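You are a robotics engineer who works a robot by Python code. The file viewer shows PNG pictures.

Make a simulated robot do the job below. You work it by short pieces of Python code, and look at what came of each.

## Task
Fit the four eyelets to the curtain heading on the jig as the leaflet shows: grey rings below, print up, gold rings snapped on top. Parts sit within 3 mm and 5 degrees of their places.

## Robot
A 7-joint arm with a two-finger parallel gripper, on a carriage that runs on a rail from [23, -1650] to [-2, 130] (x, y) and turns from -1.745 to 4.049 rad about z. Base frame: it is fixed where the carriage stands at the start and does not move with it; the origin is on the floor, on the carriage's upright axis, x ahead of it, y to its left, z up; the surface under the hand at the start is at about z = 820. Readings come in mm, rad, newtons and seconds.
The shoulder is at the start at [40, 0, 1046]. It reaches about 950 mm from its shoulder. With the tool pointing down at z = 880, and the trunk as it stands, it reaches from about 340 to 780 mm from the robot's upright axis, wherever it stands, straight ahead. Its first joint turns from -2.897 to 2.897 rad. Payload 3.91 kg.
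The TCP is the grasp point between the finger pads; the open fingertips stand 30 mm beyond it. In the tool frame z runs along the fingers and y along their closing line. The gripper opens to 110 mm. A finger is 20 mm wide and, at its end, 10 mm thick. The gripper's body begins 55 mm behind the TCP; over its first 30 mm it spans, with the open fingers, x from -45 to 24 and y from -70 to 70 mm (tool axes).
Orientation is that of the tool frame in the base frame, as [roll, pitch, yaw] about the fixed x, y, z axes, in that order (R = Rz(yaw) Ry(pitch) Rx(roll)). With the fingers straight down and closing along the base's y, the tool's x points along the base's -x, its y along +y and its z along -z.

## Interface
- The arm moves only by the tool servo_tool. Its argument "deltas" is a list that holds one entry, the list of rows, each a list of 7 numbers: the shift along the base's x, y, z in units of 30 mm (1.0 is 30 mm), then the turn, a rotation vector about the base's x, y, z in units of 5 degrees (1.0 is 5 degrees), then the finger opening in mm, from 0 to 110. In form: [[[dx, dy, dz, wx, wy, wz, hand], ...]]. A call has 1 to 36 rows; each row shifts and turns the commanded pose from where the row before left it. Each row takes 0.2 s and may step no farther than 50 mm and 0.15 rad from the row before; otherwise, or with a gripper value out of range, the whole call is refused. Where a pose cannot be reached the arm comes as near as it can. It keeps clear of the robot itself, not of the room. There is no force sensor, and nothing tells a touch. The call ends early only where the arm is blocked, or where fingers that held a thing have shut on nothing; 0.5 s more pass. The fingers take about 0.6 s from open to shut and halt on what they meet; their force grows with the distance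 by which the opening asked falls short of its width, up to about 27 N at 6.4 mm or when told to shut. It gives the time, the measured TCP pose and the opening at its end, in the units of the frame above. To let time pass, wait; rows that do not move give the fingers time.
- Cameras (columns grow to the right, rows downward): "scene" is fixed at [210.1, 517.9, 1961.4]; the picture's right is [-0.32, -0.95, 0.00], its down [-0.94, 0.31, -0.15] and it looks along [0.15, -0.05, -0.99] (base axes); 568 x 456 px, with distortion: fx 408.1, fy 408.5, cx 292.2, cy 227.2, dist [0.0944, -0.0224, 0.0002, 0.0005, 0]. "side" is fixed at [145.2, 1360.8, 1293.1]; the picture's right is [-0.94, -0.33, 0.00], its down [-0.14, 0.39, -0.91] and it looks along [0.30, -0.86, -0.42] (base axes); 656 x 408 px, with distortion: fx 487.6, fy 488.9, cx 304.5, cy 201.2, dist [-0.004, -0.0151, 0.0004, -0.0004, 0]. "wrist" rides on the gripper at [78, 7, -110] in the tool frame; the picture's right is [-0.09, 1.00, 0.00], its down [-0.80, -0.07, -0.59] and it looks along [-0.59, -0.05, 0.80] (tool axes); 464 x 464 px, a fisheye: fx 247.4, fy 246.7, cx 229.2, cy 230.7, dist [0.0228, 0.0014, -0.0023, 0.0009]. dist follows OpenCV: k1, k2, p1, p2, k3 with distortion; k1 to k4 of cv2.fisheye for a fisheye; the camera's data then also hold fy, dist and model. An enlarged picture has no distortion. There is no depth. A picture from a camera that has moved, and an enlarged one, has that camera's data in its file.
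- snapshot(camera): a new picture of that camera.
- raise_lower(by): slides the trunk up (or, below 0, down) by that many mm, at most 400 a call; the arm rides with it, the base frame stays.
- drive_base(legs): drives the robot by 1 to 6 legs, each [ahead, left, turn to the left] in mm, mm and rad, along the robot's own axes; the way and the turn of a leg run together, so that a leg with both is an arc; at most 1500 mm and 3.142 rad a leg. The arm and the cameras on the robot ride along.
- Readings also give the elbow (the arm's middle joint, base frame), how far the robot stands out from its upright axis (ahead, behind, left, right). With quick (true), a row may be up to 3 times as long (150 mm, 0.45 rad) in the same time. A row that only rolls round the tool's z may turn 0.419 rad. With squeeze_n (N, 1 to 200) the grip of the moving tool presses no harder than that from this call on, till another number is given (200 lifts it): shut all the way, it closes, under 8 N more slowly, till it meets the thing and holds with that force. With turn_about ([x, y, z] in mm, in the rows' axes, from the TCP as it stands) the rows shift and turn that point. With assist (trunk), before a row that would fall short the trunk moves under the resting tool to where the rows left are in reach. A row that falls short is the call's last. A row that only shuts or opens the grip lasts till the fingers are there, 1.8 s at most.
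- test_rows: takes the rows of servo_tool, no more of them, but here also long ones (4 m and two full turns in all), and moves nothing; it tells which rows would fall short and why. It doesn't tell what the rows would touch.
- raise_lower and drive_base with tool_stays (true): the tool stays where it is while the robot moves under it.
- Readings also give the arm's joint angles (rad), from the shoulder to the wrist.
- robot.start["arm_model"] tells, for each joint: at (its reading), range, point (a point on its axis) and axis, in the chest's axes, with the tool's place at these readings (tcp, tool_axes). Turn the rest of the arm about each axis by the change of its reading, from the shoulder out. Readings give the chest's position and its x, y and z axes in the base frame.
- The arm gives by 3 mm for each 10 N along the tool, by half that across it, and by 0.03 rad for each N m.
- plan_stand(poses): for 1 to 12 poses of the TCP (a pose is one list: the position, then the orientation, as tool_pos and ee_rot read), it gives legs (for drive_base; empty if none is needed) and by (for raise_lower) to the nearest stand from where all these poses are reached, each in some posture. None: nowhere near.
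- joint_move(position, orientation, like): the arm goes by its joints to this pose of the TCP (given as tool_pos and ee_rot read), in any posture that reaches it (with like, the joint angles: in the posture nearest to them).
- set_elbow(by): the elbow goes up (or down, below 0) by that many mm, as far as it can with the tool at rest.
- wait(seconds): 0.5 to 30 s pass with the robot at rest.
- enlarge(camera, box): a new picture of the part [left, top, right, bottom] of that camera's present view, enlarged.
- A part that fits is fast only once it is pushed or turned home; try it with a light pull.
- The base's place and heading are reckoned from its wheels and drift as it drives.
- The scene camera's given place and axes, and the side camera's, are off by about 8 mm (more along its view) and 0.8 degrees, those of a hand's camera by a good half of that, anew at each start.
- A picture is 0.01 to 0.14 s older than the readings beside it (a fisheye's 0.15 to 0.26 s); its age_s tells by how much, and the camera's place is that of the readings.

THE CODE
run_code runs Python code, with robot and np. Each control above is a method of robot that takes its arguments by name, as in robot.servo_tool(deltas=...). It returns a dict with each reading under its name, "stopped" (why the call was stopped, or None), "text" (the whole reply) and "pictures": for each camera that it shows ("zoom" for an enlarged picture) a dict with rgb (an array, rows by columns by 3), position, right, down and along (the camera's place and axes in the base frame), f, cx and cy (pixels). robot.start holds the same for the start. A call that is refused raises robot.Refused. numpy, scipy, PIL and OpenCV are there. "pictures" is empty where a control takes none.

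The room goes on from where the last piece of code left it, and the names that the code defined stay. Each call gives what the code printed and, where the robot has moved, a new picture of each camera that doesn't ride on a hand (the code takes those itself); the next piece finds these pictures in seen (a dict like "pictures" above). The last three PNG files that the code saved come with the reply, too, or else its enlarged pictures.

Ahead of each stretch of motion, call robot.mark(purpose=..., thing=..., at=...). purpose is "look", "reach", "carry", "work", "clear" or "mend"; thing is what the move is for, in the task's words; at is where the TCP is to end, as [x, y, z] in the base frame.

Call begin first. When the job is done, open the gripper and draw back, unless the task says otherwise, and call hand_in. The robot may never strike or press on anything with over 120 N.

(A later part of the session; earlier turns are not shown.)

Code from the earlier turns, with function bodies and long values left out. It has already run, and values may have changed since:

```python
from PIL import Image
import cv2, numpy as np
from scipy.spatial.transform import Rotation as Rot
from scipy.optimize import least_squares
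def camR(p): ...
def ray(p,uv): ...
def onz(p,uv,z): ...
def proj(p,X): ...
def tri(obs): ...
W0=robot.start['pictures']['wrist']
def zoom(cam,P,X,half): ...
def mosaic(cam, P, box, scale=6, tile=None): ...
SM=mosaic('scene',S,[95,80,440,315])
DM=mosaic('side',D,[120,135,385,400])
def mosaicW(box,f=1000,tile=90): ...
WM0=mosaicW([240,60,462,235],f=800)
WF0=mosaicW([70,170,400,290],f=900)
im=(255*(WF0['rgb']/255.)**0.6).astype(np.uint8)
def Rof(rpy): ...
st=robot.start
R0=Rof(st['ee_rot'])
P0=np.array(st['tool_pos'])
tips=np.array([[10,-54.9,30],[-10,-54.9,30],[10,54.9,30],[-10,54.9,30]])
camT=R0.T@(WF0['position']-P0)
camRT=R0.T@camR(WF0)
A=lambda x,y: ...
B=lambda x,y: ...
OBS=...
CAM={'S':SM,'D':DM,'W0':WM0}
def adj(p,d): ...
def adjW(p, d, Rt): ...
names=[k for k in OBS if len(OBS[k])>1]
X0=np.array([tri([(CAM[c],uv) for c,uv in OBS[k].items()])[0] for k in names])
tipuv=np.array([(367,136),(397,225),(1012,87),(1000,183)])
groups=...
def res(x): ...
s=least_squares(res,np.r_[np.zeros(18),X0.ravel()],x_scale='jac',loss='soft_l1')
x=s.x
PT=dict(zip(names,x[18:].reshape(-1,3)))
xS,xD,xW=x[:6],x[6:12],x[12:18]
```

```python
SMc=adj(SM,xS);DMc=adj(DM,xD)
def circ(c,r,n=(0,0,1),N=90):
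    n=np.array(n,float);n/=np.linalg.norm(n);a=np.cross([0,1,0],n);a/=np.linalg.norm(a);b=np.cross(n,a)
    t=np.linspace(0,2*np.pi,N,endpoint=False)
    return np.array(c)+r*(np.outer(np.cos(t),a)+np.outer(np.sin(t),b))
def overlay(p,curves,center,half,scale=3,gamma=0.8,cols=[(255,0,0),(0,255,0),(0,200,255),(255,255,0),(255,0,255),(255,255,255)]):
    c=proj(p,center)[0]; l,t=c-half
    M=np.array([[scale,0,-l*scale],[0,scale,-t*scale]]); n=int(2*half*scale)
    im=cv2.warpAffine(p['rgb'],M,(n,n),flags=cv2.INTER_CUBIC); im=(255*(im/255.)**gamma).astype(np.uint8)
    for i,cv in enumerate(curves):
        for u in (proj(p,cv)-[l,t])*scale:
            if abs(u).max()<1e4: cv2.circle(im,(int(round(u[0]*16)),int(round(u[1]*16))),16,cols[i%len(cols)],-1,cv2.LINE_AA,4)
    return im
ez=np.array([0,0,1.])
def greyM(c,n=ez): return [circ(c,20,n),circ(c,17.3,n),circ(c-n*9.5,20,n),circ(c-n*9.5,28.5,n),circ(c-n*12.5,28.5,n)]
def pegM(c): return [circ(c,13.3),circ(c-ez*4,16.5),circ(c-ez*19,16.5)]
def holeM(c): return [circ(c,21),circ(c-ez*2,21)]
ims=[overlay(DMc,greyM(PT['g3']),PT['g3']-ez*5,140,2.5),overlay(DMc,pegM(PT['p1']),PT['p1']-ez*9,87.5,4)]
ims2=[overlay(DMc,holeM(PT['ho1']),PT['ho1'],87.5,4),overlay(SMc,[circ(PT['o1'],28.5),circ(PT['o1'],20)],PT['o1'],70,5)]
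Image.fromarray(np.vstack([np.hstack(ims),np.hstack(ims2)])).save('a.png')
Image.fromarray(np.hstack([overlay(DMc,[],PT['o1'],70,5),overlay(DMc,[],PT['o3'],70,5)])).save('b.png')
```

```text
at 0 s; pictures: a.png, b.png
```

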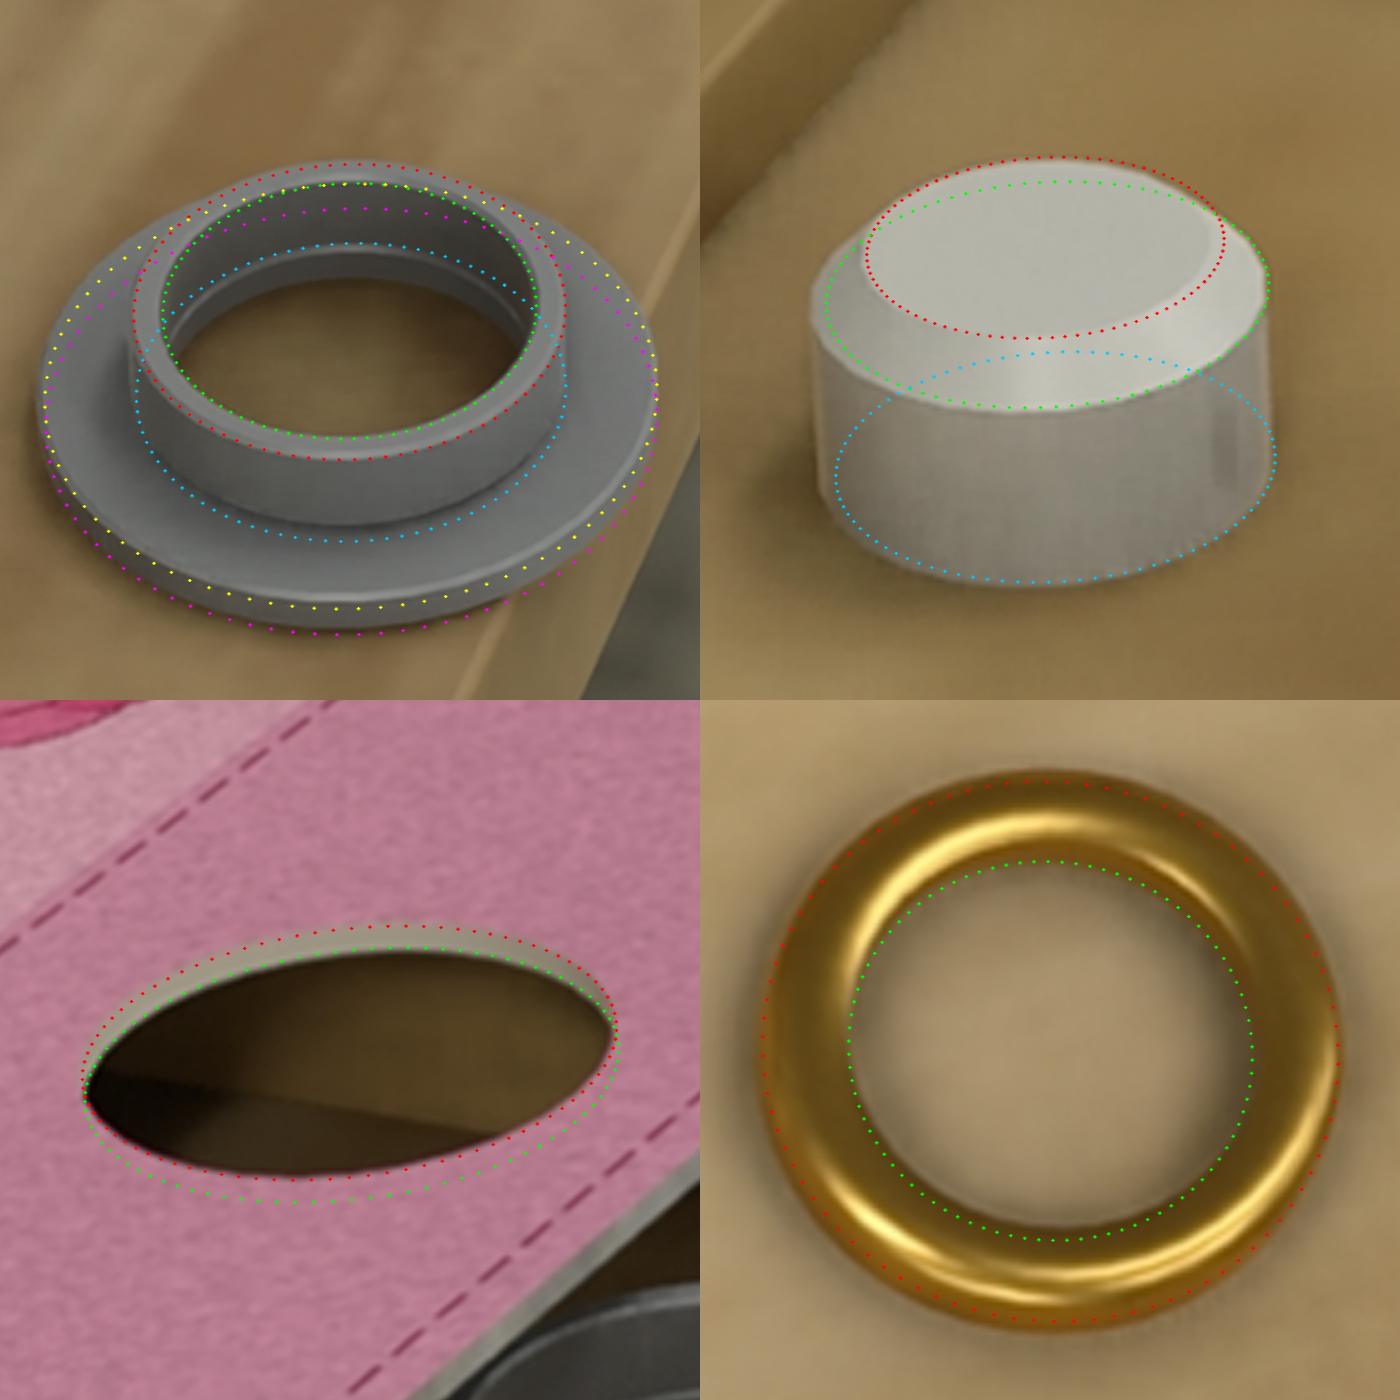

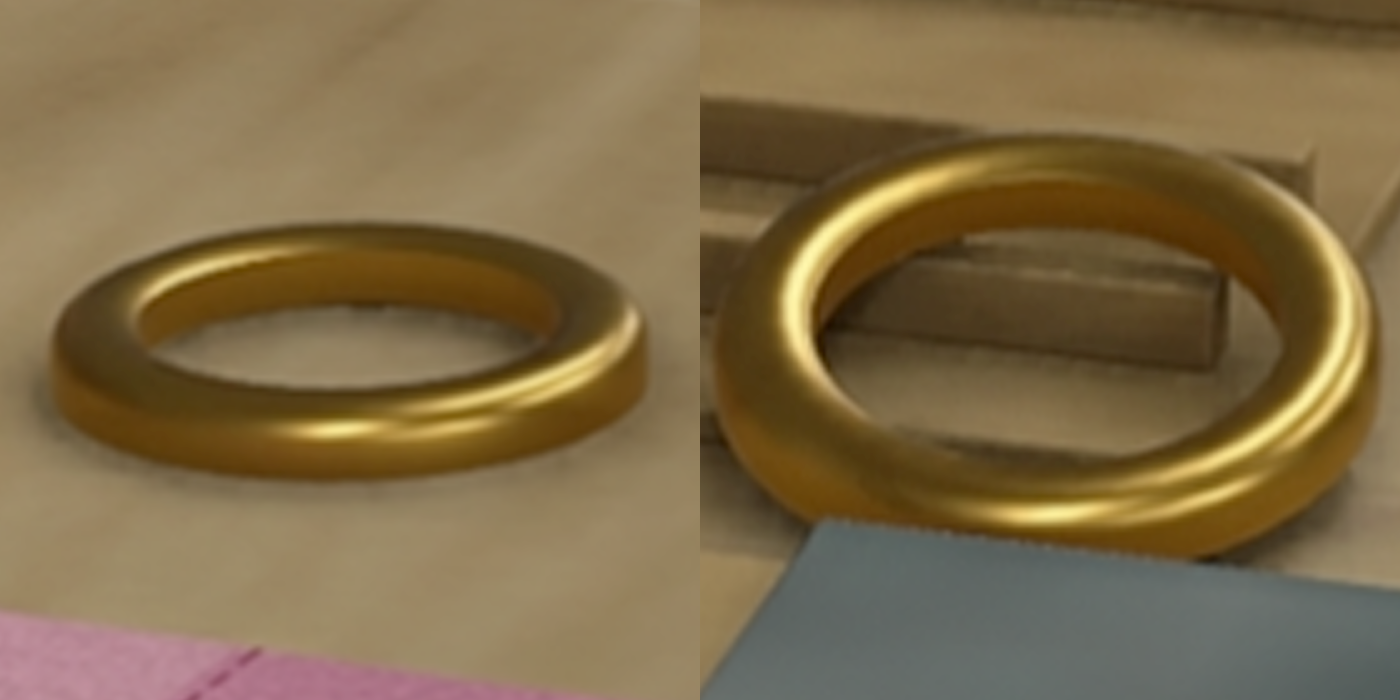

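```python
AM=robot.start['arm_model']
def FK(q):
    R=np.eye(3);t=np.zeros(3);pts=[]
    for i in range(7):
        a=np.array(AM['axis'][i]);a/=np.linalg.norm(a);p=np.array(AM['point'][i])
        pts.append(R@p+t)
        Ri=Rot.from_rotvec(a*(q[i]-AM['at'][i])).as_matrix(); ti=p-Ri@p
        t=R@ti+t;R=R@Ri
    return R@np.array(AM['tcp'])+t,R@np.array(AM['tool_axes']).T,pts
def Rz(d): return Rot.from_euler('z',d,degrees=True).as_matrix()
def Ry(d): return Rot.from_euler('y',d,degrees=True).as_matrix()
def Rx(d): return Rot.from_euler('x',d,degrees=True).as_matrix()
def RT(psi,th=0):
    # tool x (camera side) points to azimuth psi; fingers lean th degrees towards that azimuth
    return Rz(psi)@Ry(-th)@np.diag([1.,-1,-1])
def rpy(R): return Rot.from_matrix(R).as_euler('xyz')
def greyTCP(c,psi,th,back=0.0,clear=1.0):
    # c: centre of the collar's top; lowest pad corner is 'back' mm short of the centre, 'clear' above the flange
    R=RT(psi,th); u=Rz(psi)[:,0]
    corner=np.array(c)-u*back+ez*(-8+clear)
    return corner-R@np.array([-10,0,30]),R
poses=[greyTCP(PT['g1'],38,45),greyTCP(PT['g2'],49,45),greyTCP(PT['g3'],50,15,6),greyTCP(PT['g4'],-3,21,8),greyTCP([555,738,832],-3,21,8),(PT['o3']+ez*28,RT(180)),(PT['o2']+ez*28,RT(180))]
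r=robot.plan_stand(poses=[list(map(float,np.r_[p,rpy(R)])) for p,R in poses]); print(r['text'])
for hd in (0,0.6,0.8,0.95):
    sh=np.array([-2+40*np.cos(hd),130+40*np.sin(hd),1045])
    print(hd,[round(np.linalg.norm(p-R[:,2]*205-sh)) for p,R in poses])
for q4 in (0.035,0.1,0.2,0.3,0.4,0.5,0.6,0.7):
    q=np.array(AM['at']);q[3]=q4;_,_,pp=FK(q);print(q4,np.linalg.norm(pp[5]-pp[1]))
```

```text
legs: None
by: None
0 [744, 754, 739, 706, 751, 393, 568]
0.6 [730, 737, 721, 693, 737, 396, 580]
0.8 [728, 733, 717, 692, 735, 400, 587]
0.95 [728, 732, 715, 692, 735, 404, 592]
0.035 741.1314895560298
0.1 742.7785552596712
0.2 743.7814043790739
0.3 742.9265175215177
0.4 740.2160360638264
0.5 735.6567495395575
0.6 729.2600790809589
0.7 721.0420495921257
at 0 s; pictures: scene, side
```

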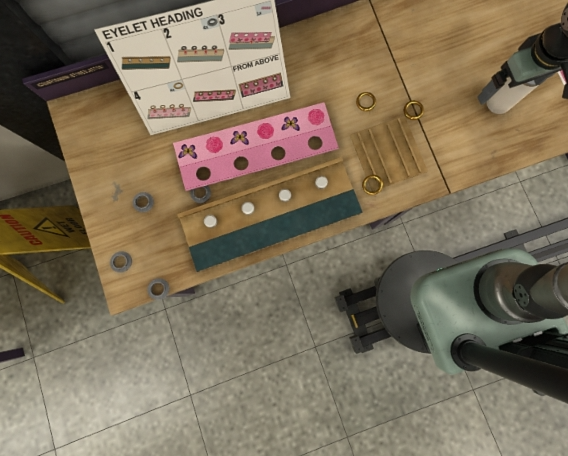

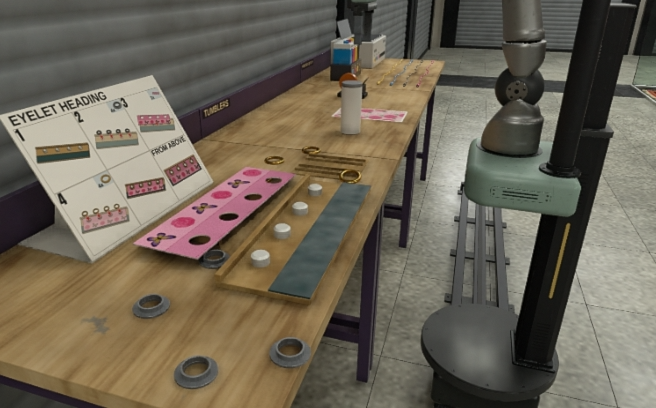

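```python
def ps(pp):
    r=robot.plan_stand(poses=[list(map(float,np.r_[p,rpy(R)])) for p,R in pp]); return r['text'].replace('\n',' ')
for i,p in enumerate(poses): print(i,ps([p]))
for th in (50,55,60):
    print(th,'g1',ps([greyTCP(PT['g1'],38,th)]),'| g2',ps([greyTCP(PT['g2'],49,th)]))
for th in (20,25,30):
    print(th,'g3',ps([greyTCP(PT['g3'],50,th)]),'| g4',ps([greyTCP([555,738,832],-3,th,8)]))
```

```text
0 legs: None by: None
1 legs: None by: None
2 legs: None by: None
3 legs: [[-1.9, 134.3, 0.0]] by: 0.0
4 legs: None by: None
5 legs: [] by: 0.0
6 legs: [] by: 0.0
50 g1 legs: None by: None | g2 legs: None by: None
55 g1 legs: [[-1.9, 134.3, 0.0], [0.0, 0.0, 0.262]] by: -100.0 | g2 legs: [[-1.9, 134.3, 0.0], [0.0, 0.0, 0.524]] by: -100.0
60 g1 legs: [[-1.9, 134.3, 0.0]] by: -100.0 | g2 legs: [[-1.9, 134.3, 0.0], [0.0, 0.0, 0.262]] by: -100.0
20 g3 legs: [[-1.9, 134.3, 0.0], [0.0, 0.0, 0.524]] by: 0.0 | g4 legs: None by: None
25 g3 legs: [[-1.9, 134.3, 0.0]] by: 0.0 | g4 legs: None by: None
30 g3 legs: [[-1.9, 134.3, 0.0]] by: 0.0 | g4 legs: None by: None
at 0 s; pictures: scene, side
```

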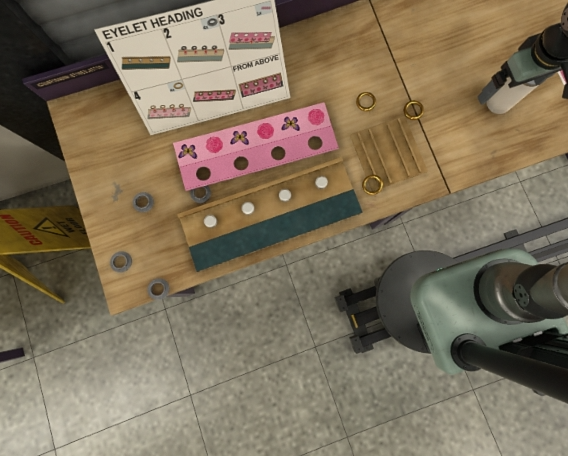

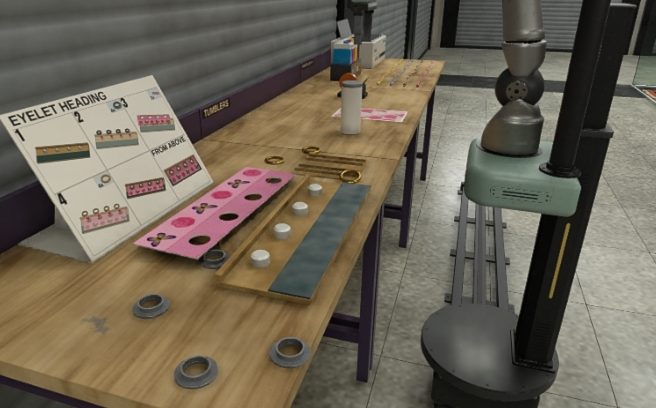

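```python
def rows_from(p0,Ra,seq):
    rows=[];p=np.array(p0,float);R=Ra
    for p1,R1,g in seq:
        rows.append([float(v) for v in np.r_[(np.array(p1)-p)/30,Rot.from_matrix(R1@R.T).as_rotvec(degrees=True)/5,g]]);p=np.array(p1,float);R=R1
    return rows
def virt(p,R,hd=0.85,b=np.array([-2,130,0.])):
    Q=Rz(-np.degrees(hd)); return Q@(np.array(p)-b),Q@R
mid=[(*virt([400,500,1050],RT(310)),60),(*virt([450,600,980],RT(20,20)),60)]
for i,(p,R) in enumerate(poses[:5]):
    r=robot.test_rows(deltas=[rows_from(P0,R0,mid+[(*virt(p+ez*40,R),60),(*virt(p,R),60)])]); print(i,r['text'])
print(r.keys())
```

```text
0 every row is in reach
1 every row is in reach
2 every row is in reach
3 every row is in reach
4 every row is in reach
dict_keys(['stopped', 'text', 'every row is in reach', 'pictures'])
at 0 s; pictures: scene, side
```

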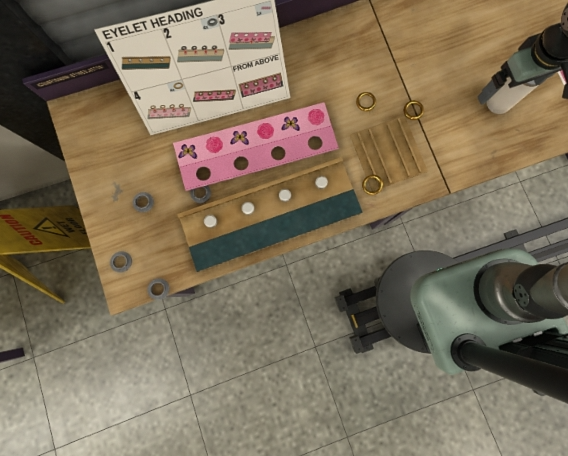

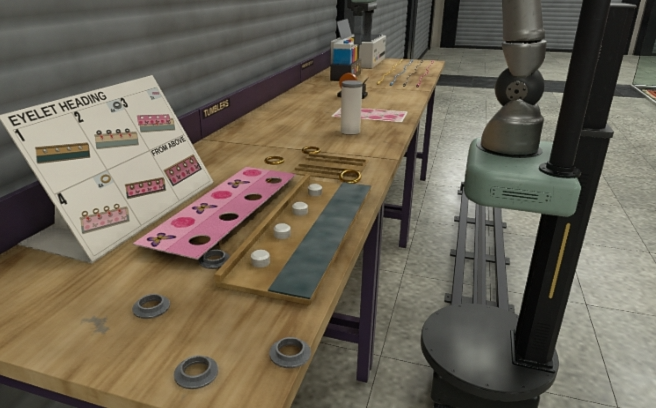

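```python
robot.mark(purpose='reach',thing='grey ring',at=[float(v) for v in poses[2][0]])
r=robot.drive_base(legs=[[-1.9,131,0],[0,0,0.85]]); print(r['text']); last=r
w=robot.snapshot(camera='wrist'); print(w['text'])
Image.fromarray(w['pictures']['wrist']['rgb']).resize((928,928),Image.LANCZOS).save('a.png')
```

```text
t: 3.3
tool_pos: [343.9, 440.7, 1166.7]
ee_rot: [-3.139, -0.001, -2.307]
finger_gap: 109.8
joint angles: [0.157, 0.077, 0.049, 1.737, -0.005, 1.326, -0.106]
elbow: [73.9, 202.1, 1421.2]
trunk travel left (down, up): [-491.0, 99.0]
robot x, y, heading: [-0.6, 125.9, 0.837]
stands out: [508.0, 1535.0, 274.0, 1444.0]
chest position: [-0.7, 130.0, 1047.2]
chest axes: [[0.6719, 0.7407, 0.0], [-0.7407, 0.6719, -0.0001], [-0.0001, 0.0, 1.0]]
taken
at 3 s; pictures: scene, side, a.png
```

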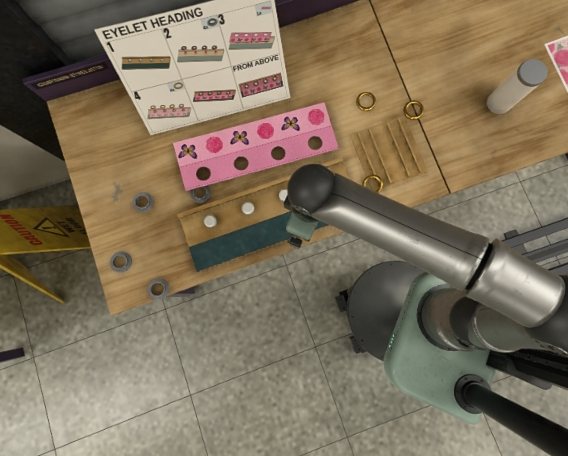

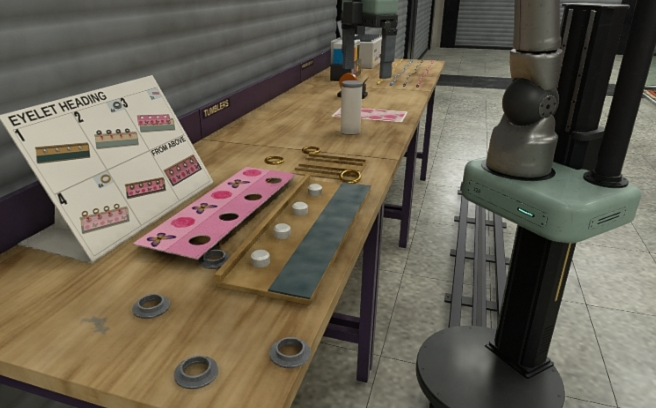

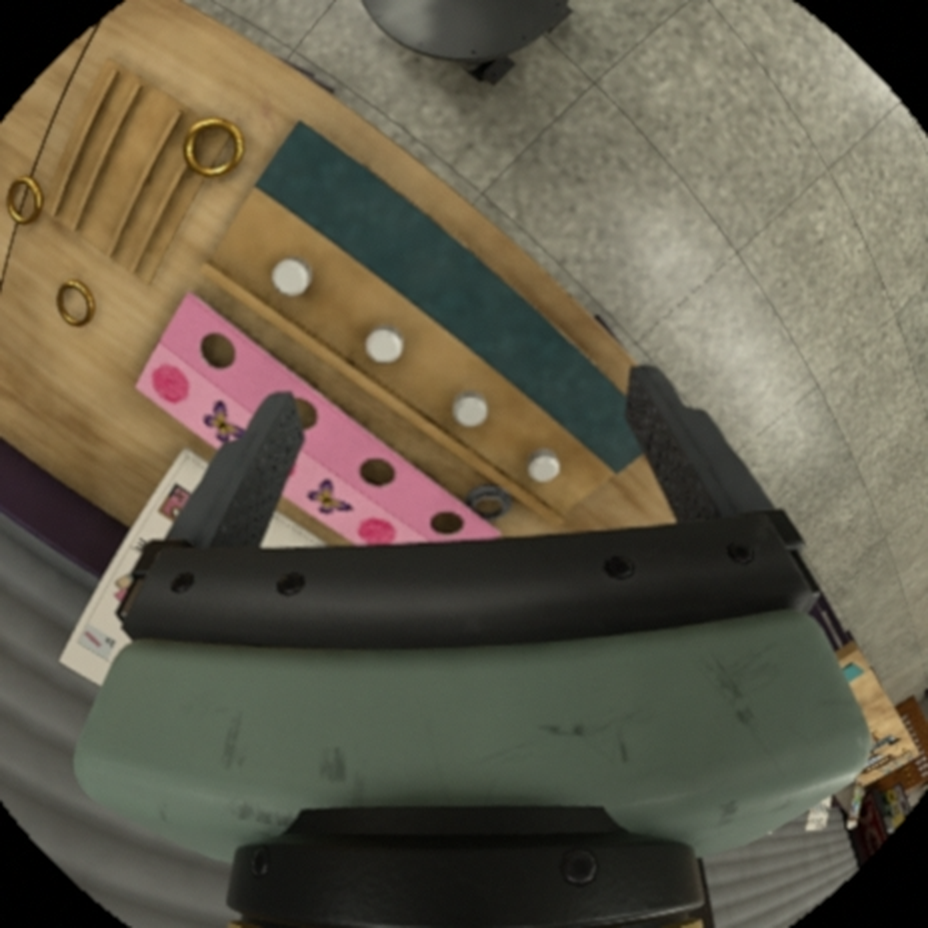

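```python
def mosaicW(box,f=1000,tile=90,ov=0.7):
    P=robot.snapshot(camera='wrist')['pictures']['wrist']
    cs=np.array([[x,y] for x in np.linspace(box[0],box[2],5) for y in np.linspace(box[1],box[3],5)])
    c=ray(P,cs)@camR(P); n=(c[:,:2]/c[:,2:]).clip(-1.4,1.4)*f
    lo=np.floor(n.min(0));hi=np.ceil(n.max(0)); Wd,Hd=(hi-lo).astype(int)
    acc=np.zeros((Hd,Wd,3),np.float32);wt=np.zeros((Hd,Wd),np.float32)
    nx=max(1,int(np.ceil((box[2]-box[0]-tile)/(tile*ov)))+1); ny=max(1,int(np.ceil((box[3]-box[1]-tile)/(tile*ov)))+1)
    for l in np.linspace(box[0],max(box[0],box[2]-tile),nx):
        for t in np.linspace(box[1],max(box[1],box[3]-tile),ny):
            z=robot.enlarge(camera='wrist',box=[int(l),int(t),min(464,int(l)+tile),min(464,int(t)+tile)])['pictures']['zoom']
            s=f/z['f']; A=np.array([[s,0,-z['cx']*s-lo[0]],[0,s,-z['cy']*s-lo[1]]])
            hh,ww=z['rgb'].shape[:2]
            m=np.outer(np.minimum(np.arange(hh),np.arange(hh)[::-1]).clip(0,30),np.minimum(np.arange(ww),np.arange(ww)[::-1]).clip(0,30)).astype(np.float32)
            mm=cv2.warpAffine(m,A,(Wd,Hd)); acc+=cv2.warpAffine(z['rgb'].astype(np.float32),A,(Wd,Hd),borderMode=cv2.BORDER_REPLICATE)*mm[...,None]; wt+=mm
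    out={k:np.array(z[k]) for k in ('position','right','down','along')}
    out.update(f=f,cx=-lo[0],cy=-lo[1],rgb=(acc/np.maximum(wt,1e-6)[...,None]).clip(0,255).astype(np.uint8))
    out['tp']=np.array(last['tool_pos']);out['tR']=Rof(last['ee_rot']);out['gap']=last['finger_gap']
    return out
WM0['tp']=P0;WM0['tR']=R0;WF0['tp']=P0;WF0['tR']=R0
WM1=mosaicW([20,50,330,280],f=1000)
print(WM1['tR'].T@(WM1['position']-WM1['tp']),np.round(WM1['tR'].T@camR(WM1),4).tolist())
Image.fromarray(WM1['rgb']).save('a.png')
z=robot.enlarge(camera='side',box=[310,10,430,90])['pictures']['zoom']; DZ1=z
def fingers(p,R,gap):
    cs=[]
    for sg in (-1,1):
        y0=sg*gap/2;y1=sg*(gap/2+10)
        v=np.array([[10,y0,-20],[10,y0,30],[-10,y0,30],[-10,y0,-20],[-10,y0,30],[-10,y1,30],[10,y1,30],[10,y0,30]])
        cs.append(np.vstack([np.linspace(a,b,12) for a,b in zip(v[:-1],v[1:])])@R.T+p)
    return cs
Image.fromarray(overlay(adj(z,xD),fingers(WM1['tp'],WM1['tR'],109.8),WM1['tp'],200,2.5,0.6)).save('b.png')
print(proj(adj(z,xD),WM1['tp']))
```

```text
[  77.8     7.86 -109.74] [[-0.0883, -0.801, -0.5921], [0.9961, -0.0727, -0.0503], [-0.0028, -0.5942, 0.8043]]
[[310.15 228.36]]
at 3 s; pictures: a.png, b.png
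```

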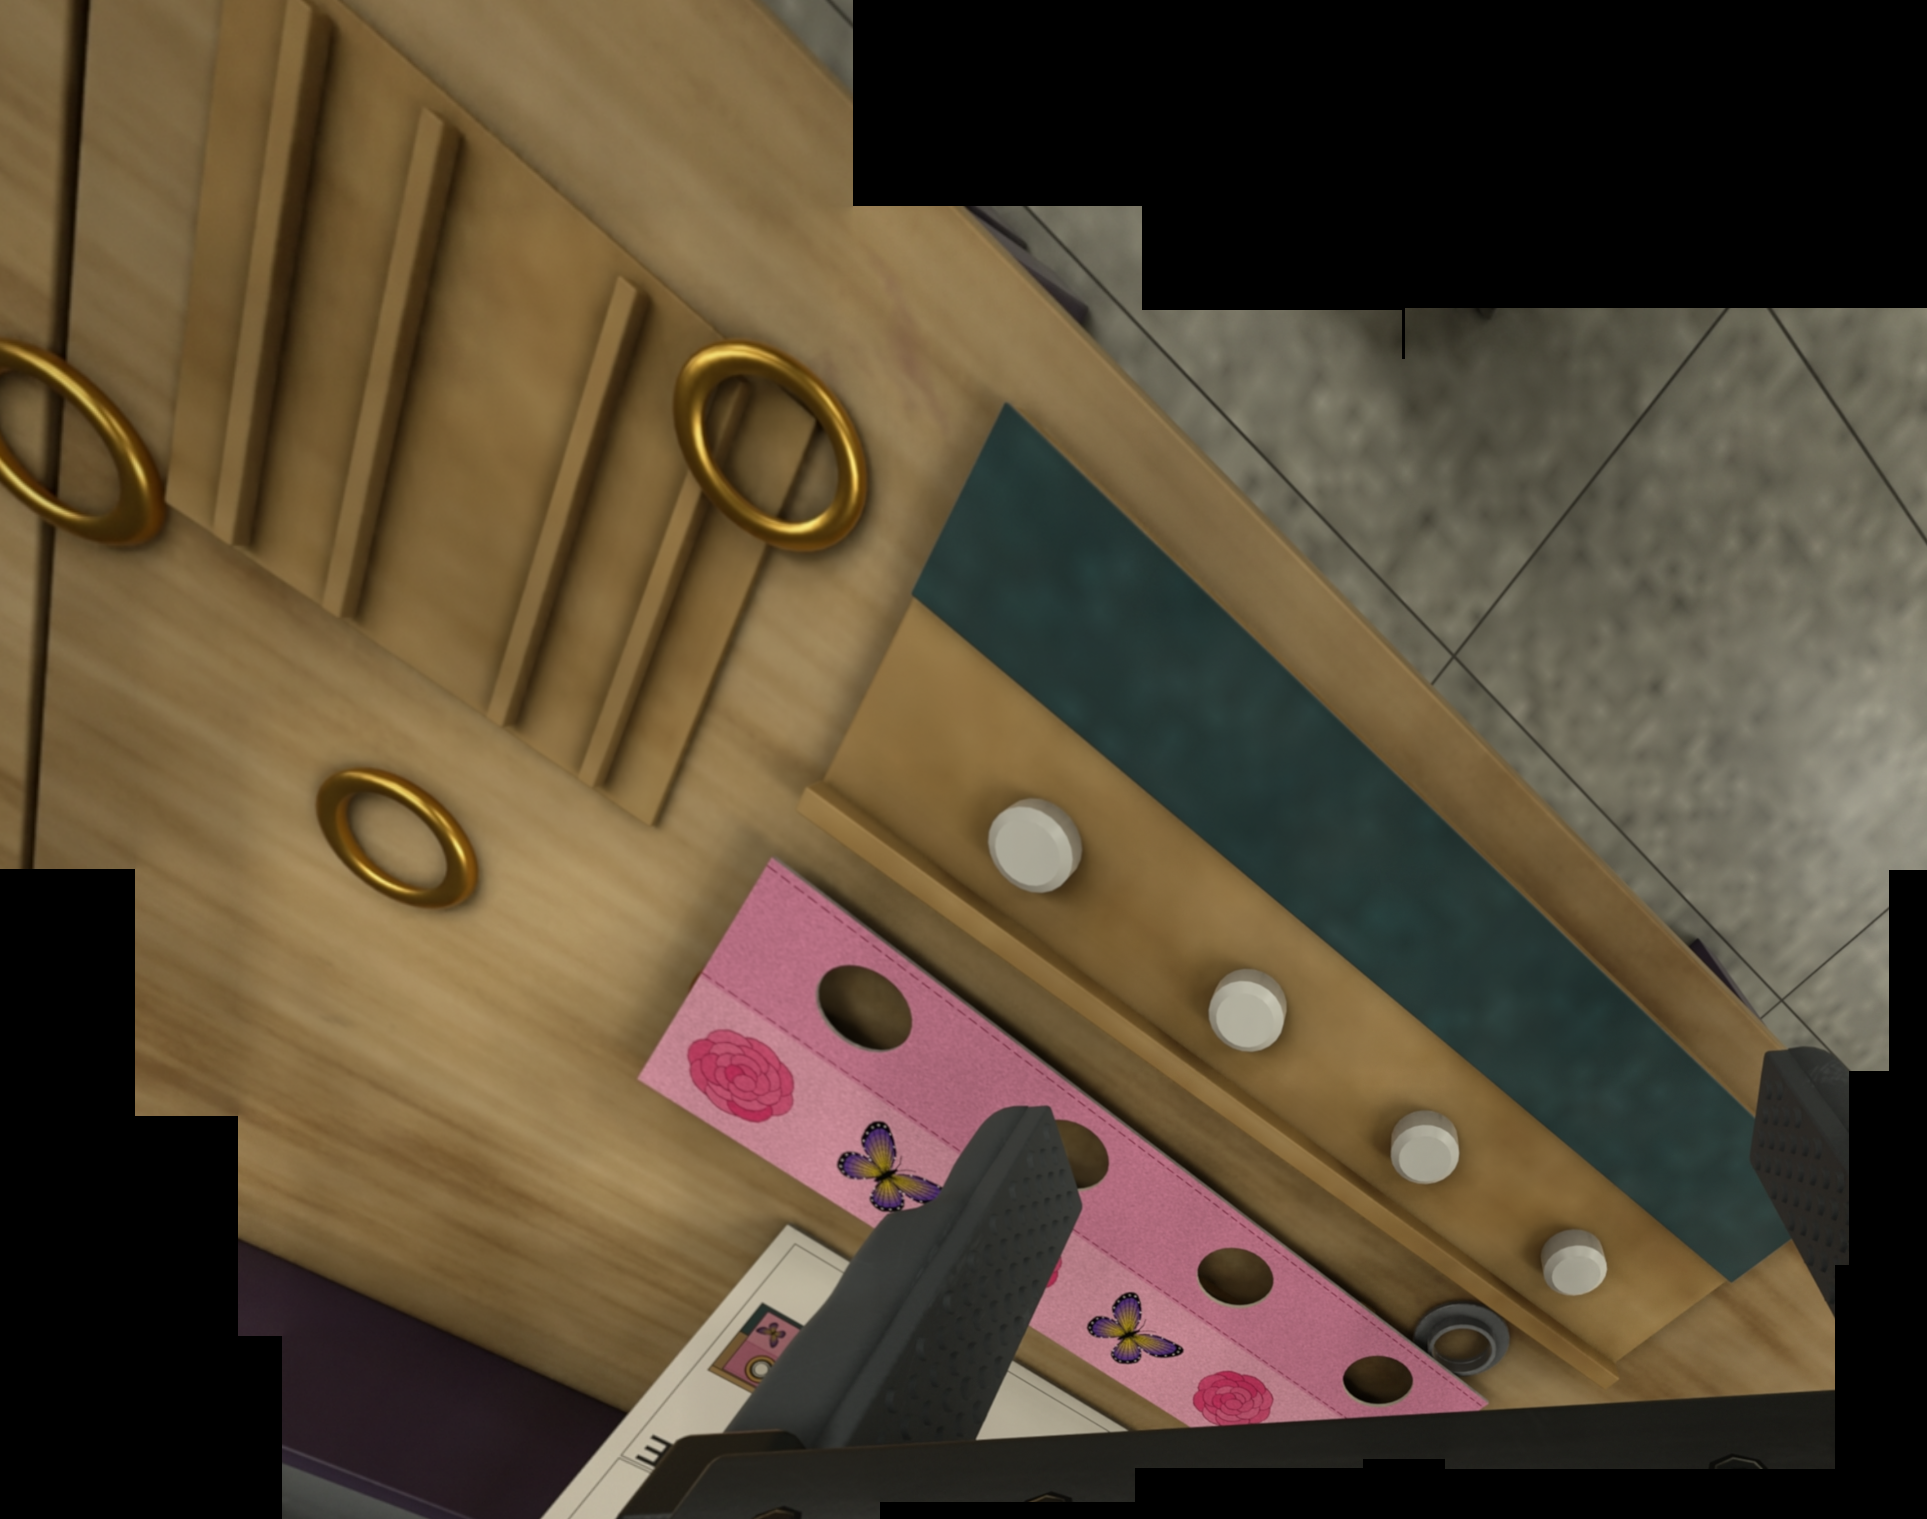

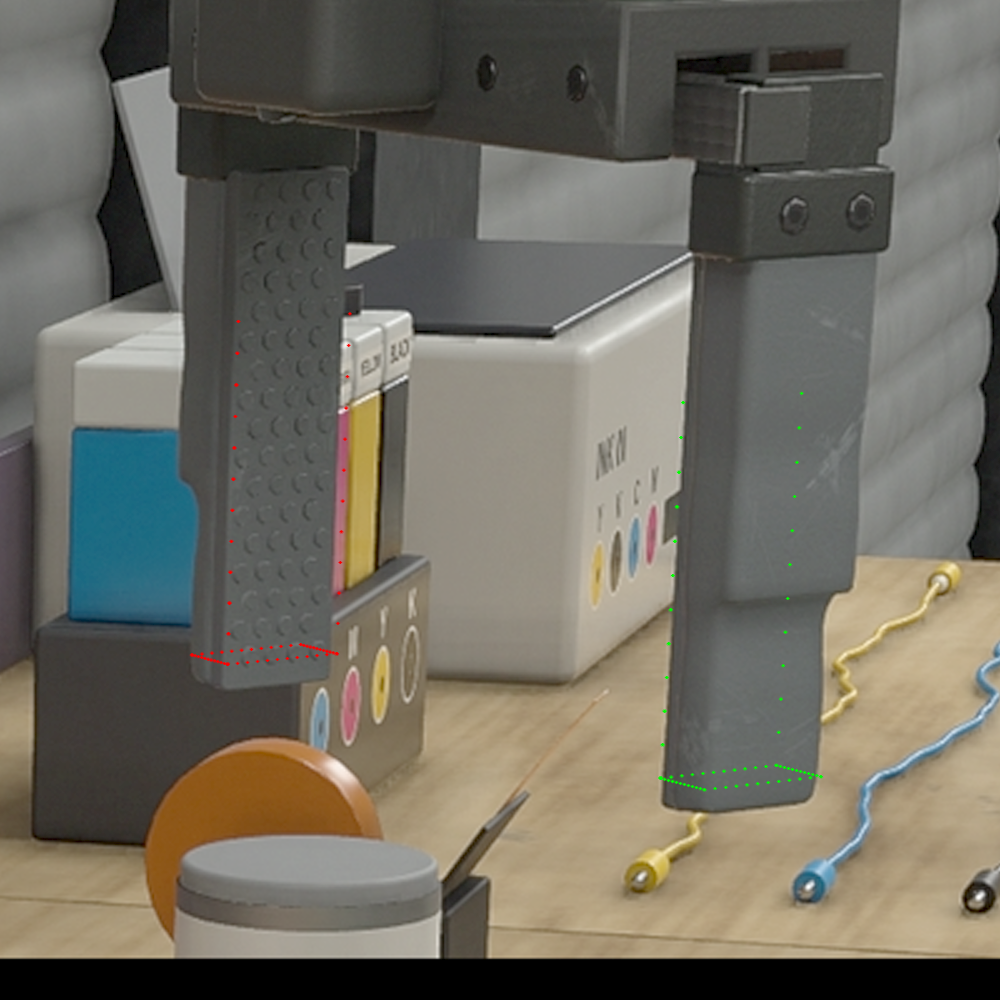

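```python
print(WM1['rgb'].shape)
for k,uv in dict(hC=(772,857),hD=(638,1079),hB=(1488,1406),bf3=(886,1176),bf2=(1129,1335),ho4=(864,1008.5),ho2=(1235.5,1277),ho1=(1377.5,1380),p4=(1029,850),p3=(1247,1021),p2=(1425,1158),p1=(1577,1273),mC=(1006,402),mD=(911,594),mA=(1731,1283),fA=(1608,1388),fD=(797,811),rk1=(652,826),o1=(397,838),o3=(770,446),g4=(1462,1347),lfB=(788,1225)).items(): OBS[k]['W1']=uv
CAM['W1']=WM1
Rn=np.array(AM['tool_axes']).T
camRT=Rn.T@camR(W0); camT=np.array([78.1,7.1,-109.7])
def toolOf(p):
    R=camR(p)@camRT.T; return p['position']-R@camT,R
print(toolOf(WM1)[0],rpy(toolOf(WM1)[1]).round(4).tolist())
tp,tR=toolOf(WM1); o=np.array([110.15,28.36])
FOBS=[('D',DZ1,tp+tR@[0,-54.9,30],np.array([275,685.5])/2.5+o),('D',DZ1,tp+tR@[-9.3,54.9,30],np.array([664,805])/2.5+o)]
tips=np.array([[9.3,-54.9,30],[-9.3,-54.9,30],[9.3,54.9,30],[-9.3,54.9,30]])
def odo(p,d):
    q=dict(p);Q=Rot.from_rotvec([0,0,d[2]]).as_matrix();q['position']=Q@p['position']+[d[0],d[1],0]
    for k in ('right','down','along'): q[k]=Q@p[k]
    return q
def cams(x):
    C={'S':adj(SM,x[:6]),'D':adj(DM,x[6:12])}
    for k,p in CAM.items():
        if k[0]=='W': C[k]=adjW(p,x[12:18],toolOf(p)[1])
    C['W0']=odo(C['W0'],x[18:21]); return C
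def BA(verbose=True):
    global PT,xS,xD,xW,xAll,SMc,DMc
    names=[k for k in OBS if len(OBS[k])>1]
    X0=np.array([PT[k] if k in PT else tri([(CAM[c],uv) for c,uv in OBS[k].items()])[0] for k in names])
    idx={c:[i for i,k in enumerate(names) if c in OBS[k]] for c in CAM}
    uv={c:np.array([OBS[names[i]][c] for i in idx[c]]) for c in CAM}
    def res(x,show=False):
        C=cams(x); X=x[21:].reshape(-1,3); r=[]
        for c in CAM:
            e=proj(C[c],X[idx[c]])-uv[c]; r+=list(e.ravel())
            if show: print(c,'rms',np.sqrt((e**2).mean()).round(2),[(names[i],v.round(1).tolist()) for i,v in zip(idx[c],e) if abs(v).max()>2.5])
        r+=list(x[0:3]/8)+list(x[3:6]/0.012)+list(x[6:9]/10)+list(x[9:12]/0.012)+list(x[12:15]/3)+list(x[15:18]/0.006)+list(x[18:21]/[5,5,0.015])
        e=proj(adjW(WF0,x[12:18],Rn),tips@Rn.T+toolOf(WF0)[0])-tipuv; r+=list(e.ravel()/2)
        if show: print('tips',e.ravel())
        for c,p,Xf,u in FOBS:
            e=proj(adj(p,x[:6] if c=='S' else x[6:12]),Xf)[0]-u; r+=list(e/1.2)
            if show: print('f',c,e)
        for g in groups:
            z=np.array([X[names.index(k),2] for k in g]); r+=list((z-z.mean())/0.15)
        return np.array(r)
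    s=least_squares(res,np.r_[np.zeros(21),X0.ravel()],x_scale='jac',loss='soft_l1'); x=s.x; res(x,True)
    for i in range(3): print(x[6*i:6*i+3],np.degrees(x[6*i+3:6*i+6]))
    print('odo',x[18:20],np.degrees(x[20]))
    PT.update(dict(zip(names,x[21:].reshape(-1,3))))
    if verbose: print({k:PT[k].round(1).tolist() for k in names})
    xS,xD,xW=x[:6],x[6:12],x[12:18];xAll=x;SMc=adj(SM,xS);DMc=adj(DM,xD)
BA()
```

```text
(1519, 1927, 3)
[ 343.33  441.7  1166.76] [3.1414, -0.0005, -2.3067]
S rms 0.66 []
D rms 0.72 []
W0 rms 1.49 [('hD', [-2.8, -0.9]), ('p2', [4.9, 3.8]), ('p3', [1.3, 2.8]), ('fD', [2.6, -0.2])]
W1 rms 1.14 [('hB', [0.4, -4.3]), ('fA', [-3.4, 0.3]), ('g4', [0.6, 2.8])]
tips [ 1.27  0.2   0.91  0.06  0.55 -1.91 -1.15 -2.45]
f D [-0.65 -1.29]
f D [-6.5 -0.6]
[-0.4   0.39 -5.59] [ 0.37 -0.07  0.13]
[-10.63  -3.43   2.99] [-0.14 -0.07  0.58]
[ 1.17 -1.48  1.31] [-0.05 -0.35 -0.12]
odo [-5.2  13.59] 0.5902265201726782
{'hA': [708.3, 713.8, 846.2], 'hB': [565.5, 719.7, 846.2], 'hC': [546.7, 276.0, 846.3], 'hD': [689.3, 270.6, 846.3], 'bf1': [673.3, 681.0, 846.2], 'bf2': [667.2, 530.8, 846.2], 'bf3': [660.9, 381.1, 846.2], 'ho1': [597.7, 658.9, 846.2], 'ho2': [592.9, 550.4, 846.3], 'ho3': [588.1, 442.2, 846.3], 'ho4': [583.2, 333.7, 846.3], 'p1': [461.6, 678.7, 854.7], 'p2': [464.5, 569.8, 854.6], 'p3': [466.9, 461.8, 854.7], 'p4': [468.9, 353.1, 854.6], 'mA': [413.5, 756.9, 839.6], 'mB': [342.3, 755.2, 839.7], 'mC': [354.0, 272.3, 839.7], 'mD': [424.8, 274.2, 839.7], 'fA': [508.8, 759.2, 849.9], 'fD': [519.9, 276.6, 849.8], 'rk1': [580.1, 228.8, 827.9], 'rk2': [583.8, 62.2, 827.9], 'rk3': [407.5, 57.9, 827.9], 'o1': [659.8, 151.2, 827.6], 'o2': [590.7, 31.6, 827.6], 'o3': [419.8, 218.1, 835.2], 'g1': [576.4, 843.8, 836.6], 'g2': [434.8, 943.1, 836.6], 'g3':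 [331.9, 867.3, 836.6], 'g4': [552.3, 685.2, 836.5], 'lfB': [741.0, 356.1, 829.5]}
at 3 s; pictures: none, as the robot has not moved
```

```python
def now():
    w=robot.snapshot(camera='wrist')['pictures']['wrist']; return toolOf(w)
def plan(p0,Ra,g0,wps,vmax=42,wmax=7.8,acc=2.2):
    # wps: (pos,R,grip,blend_mm[,speed]) ; smooth path with rounded corners
    Ps=[np.array(p0,float)]+[np.array(w[0],float) for w in wps]; Rs=[Ra]+[w[1] for w in wps]; Gs=[g0]+[w[2] for w in wps]
    n=len(wps); V=[w[4] if len(w)>4 else vmax for w in wps]
    def sl(Ra,Rb,t): return Rot.from_rotvec(Rot.from_matrix(Rb@Ra.T).as_rotvec()*t).as_matrix()@Ra
    def lerp(a,b,t): return (a[0]+(b[0]-a[0])*t,sl(a[1],b[1],t),a[2]+(b[2]-a[2])*t)
    K=list(zip(Ps,Rs,Gs)); L=[max(np.linalg.norm(Ps[i+1]-Ps[i]),1e-6) for i in range(n)]
    dense=[K[0]];vel=[V[0]]
    for i in range(n):
        a=0 if i==0 else min(0.5,wps[i-1][3]/L[i]); b=1 if i==n-1 else 1-min(0.5,wps[i][3]/L[i])
        for t in np.linspace(a,b,40)[1:]: dense.append(lerp(K[i],K[i+1],t));vel.append(V[i])
        if i<n-1 and wps[i][3]>0:
            A_=lerp(K[i],K[i+1],b);C_=lerp(K[i+1],K[i+2],min(0.5,wps[i][3]/L[i+1]))
            for t in np.linspace(0,1,30)[1:]:
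                dense.append(lerp(lerp(A_,K[i+1],t),lerp(K[i+1],C_,t),t));vel.append(V[i]+(V[i+1]-V[i])*t)
    T=[0]
    for a,b,v in zip(dense[:-1],dense[1:],vel[1:]):
        T.append(T[-1]+max(np.linalg.norm(b[0]-a[0])/v,np.degrees(Rot.from_matrix(b[1]@a[1].T).magnitude())/wmax,1e-9))
    T=np.array(T);tot=T[-1];ac=min(acc,tot);dur=tot+ac;N=max(1,int(np.ceil(dur)));seq=[]
    for t in np.linspace(0,dur,N+1)[1:]:
        s=t*t/(2*ac) if t<ac else (tot-(dur-t)**2/(2*ac) if t>dur-ac else t-ac/2)
        j=min(max(np.searchsorted(T,s),1),len(T)-1)
        seq.append(lerp(dense[j-1],dense[j],np.clip((s-T[j-1])/(T[j]-T[j-1]),0,1)))
    seq[-1]=K[-1]
    return seq
grip=110.
def go(wps,tail=[],head=[],test=False,start=None,sq=None,**kw):
    global last,grip
    p,R=now() if start is None else start
    g0=head[-1] if head else grip
    seq=[(p,R,g) for g in head]+(plan(p,R,g0,wps,**kw) if wps else [])
    seq+=[(seq[-1][0],seq[-1][1],g) for g in tail]
    rows=rows_from(p,R,seq)
    t=robot.test_rows(deltas=[rows[:36]])['text']
    if test or 'every row is in reach' not in t or len(rows)>36:
        print('TEST',len(rows),t); 
        if not test: raise RuntimeError('not run')
        return seq
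    args={} if sq is None else {'squeeze_n':sq}
    last=robot.servo_tool(deltas=[rows],**args); grip=seq[-1][2]
    p,R=now()
    print(len(rows),'rows; t',last['t'],'stopped',last['stopped'],'pos',p,'read',last['tool_pos'],'err',p-seq[-1][0],'deg',Rot.from_matrix(R@seq[-1][1].T).as_rotvec(degrees=True),'gap',last['finger_gap'],'q',last['joint angles'],'chest z',last['chest position'][2])
    return seq
pg,Rg=greyTCP([336,865,833],50,20,6)
p,R=now()
wps=[(np.array([380,660,1060.]),RT(320,5),85,150),(pg+ez*55,Rg,60,0)]
seq=go(wps,test=True)
robot.mark(purpose='reach',thing='grey ring',at=[float(v) for v in pg])
go(wps); print(last['text'])
w=robot.snapshot(camera='wrist')
Image.fromarray(w['pictures']['wrist']['rgb']).resize((928,928),Image.LANCZOS).save('a.png')
```

```text
TEST 26 every row is in reach
26 rows; t 8.9 stopped None pos [330.75 856.9  913.83] read [331.7, 857.1, 914.3] err [-0.84 -2.84  1.22] deg [-0.04  0.01  0.19] gap 59.9 q [-0.131, 1.094, 0.531, 0.913, -0.71, 0.946, -2.513] chest z 1047.3
t: 8.9
tool_pos: [331.7, 857.1, 914.3]
ee_rot: [3.14, -0.349, 0.875]
finger_gap: 59.9
joint angles: [-0.131, 1.094, 0.531, 0.913, -0.71, 0.946, -2.513]
elbow: [211.2, 461.6, 1192.9]
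joints allow a turn about the tool's z of: [6.109, -0.524]
trunk travel left (down, up): [-491.0, 99.0]
robot x, y, heading: [-0.6, 125.9, 0.837]
stands out: [816.0, 1535.0, 298.0, 1444.0]
chest position: [-0.7, 129.9, 1047.3]
chest axes: [[0.6719, 0.7406, 0.0001], [-0.7406, 0.6719, 0.0], [0.0, -0.0001, 1.0]]
at 9 s; pictures: scene, side, a.png
```

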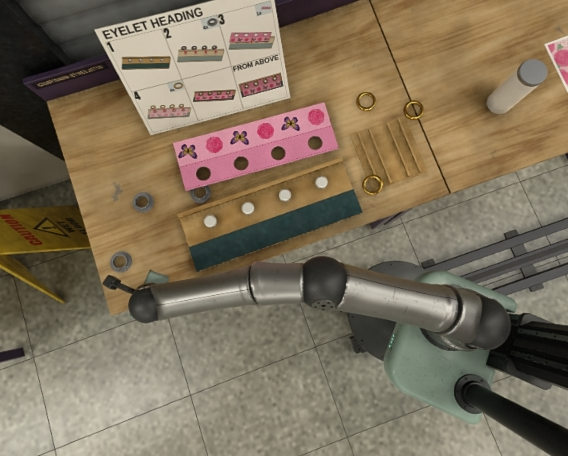

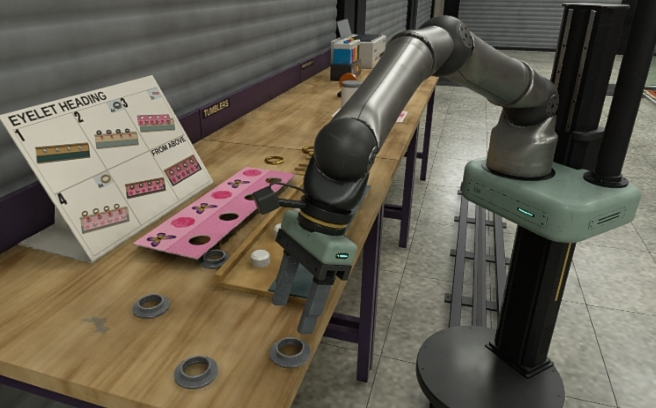

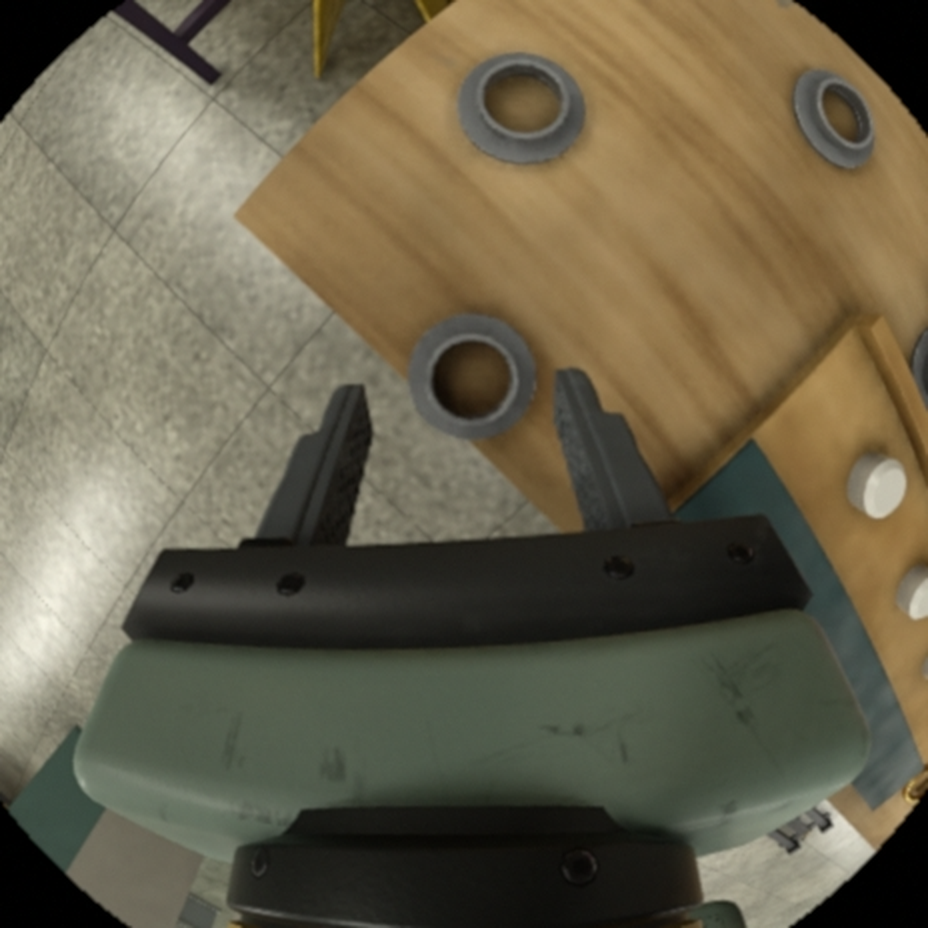

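```python
WM2=mosaicW([110,20,462,280],f=800,tile=110)
Image.fromarray(WM2['rgb']).save('a.png'); print(WM2['rgb'].shape)
DZ2=robot.enlarge(camera='side',box=[235,275,345,343])['pictures']['zoom']
tp,tR=toolOf(WM2); c=tp+tR@[0,0,25]
Image.fromarray(overlay(adj(DZ2,xD),fingers(tp,tR,59.9),c,170,3,0.6)).save('b.png'); print(proj(adj(DZ2,xD),c)-170)
```

```text
(1349, 1682, 3)
[[144.14  58.29]]
at 9 s; pictures: a.png, b.png
```

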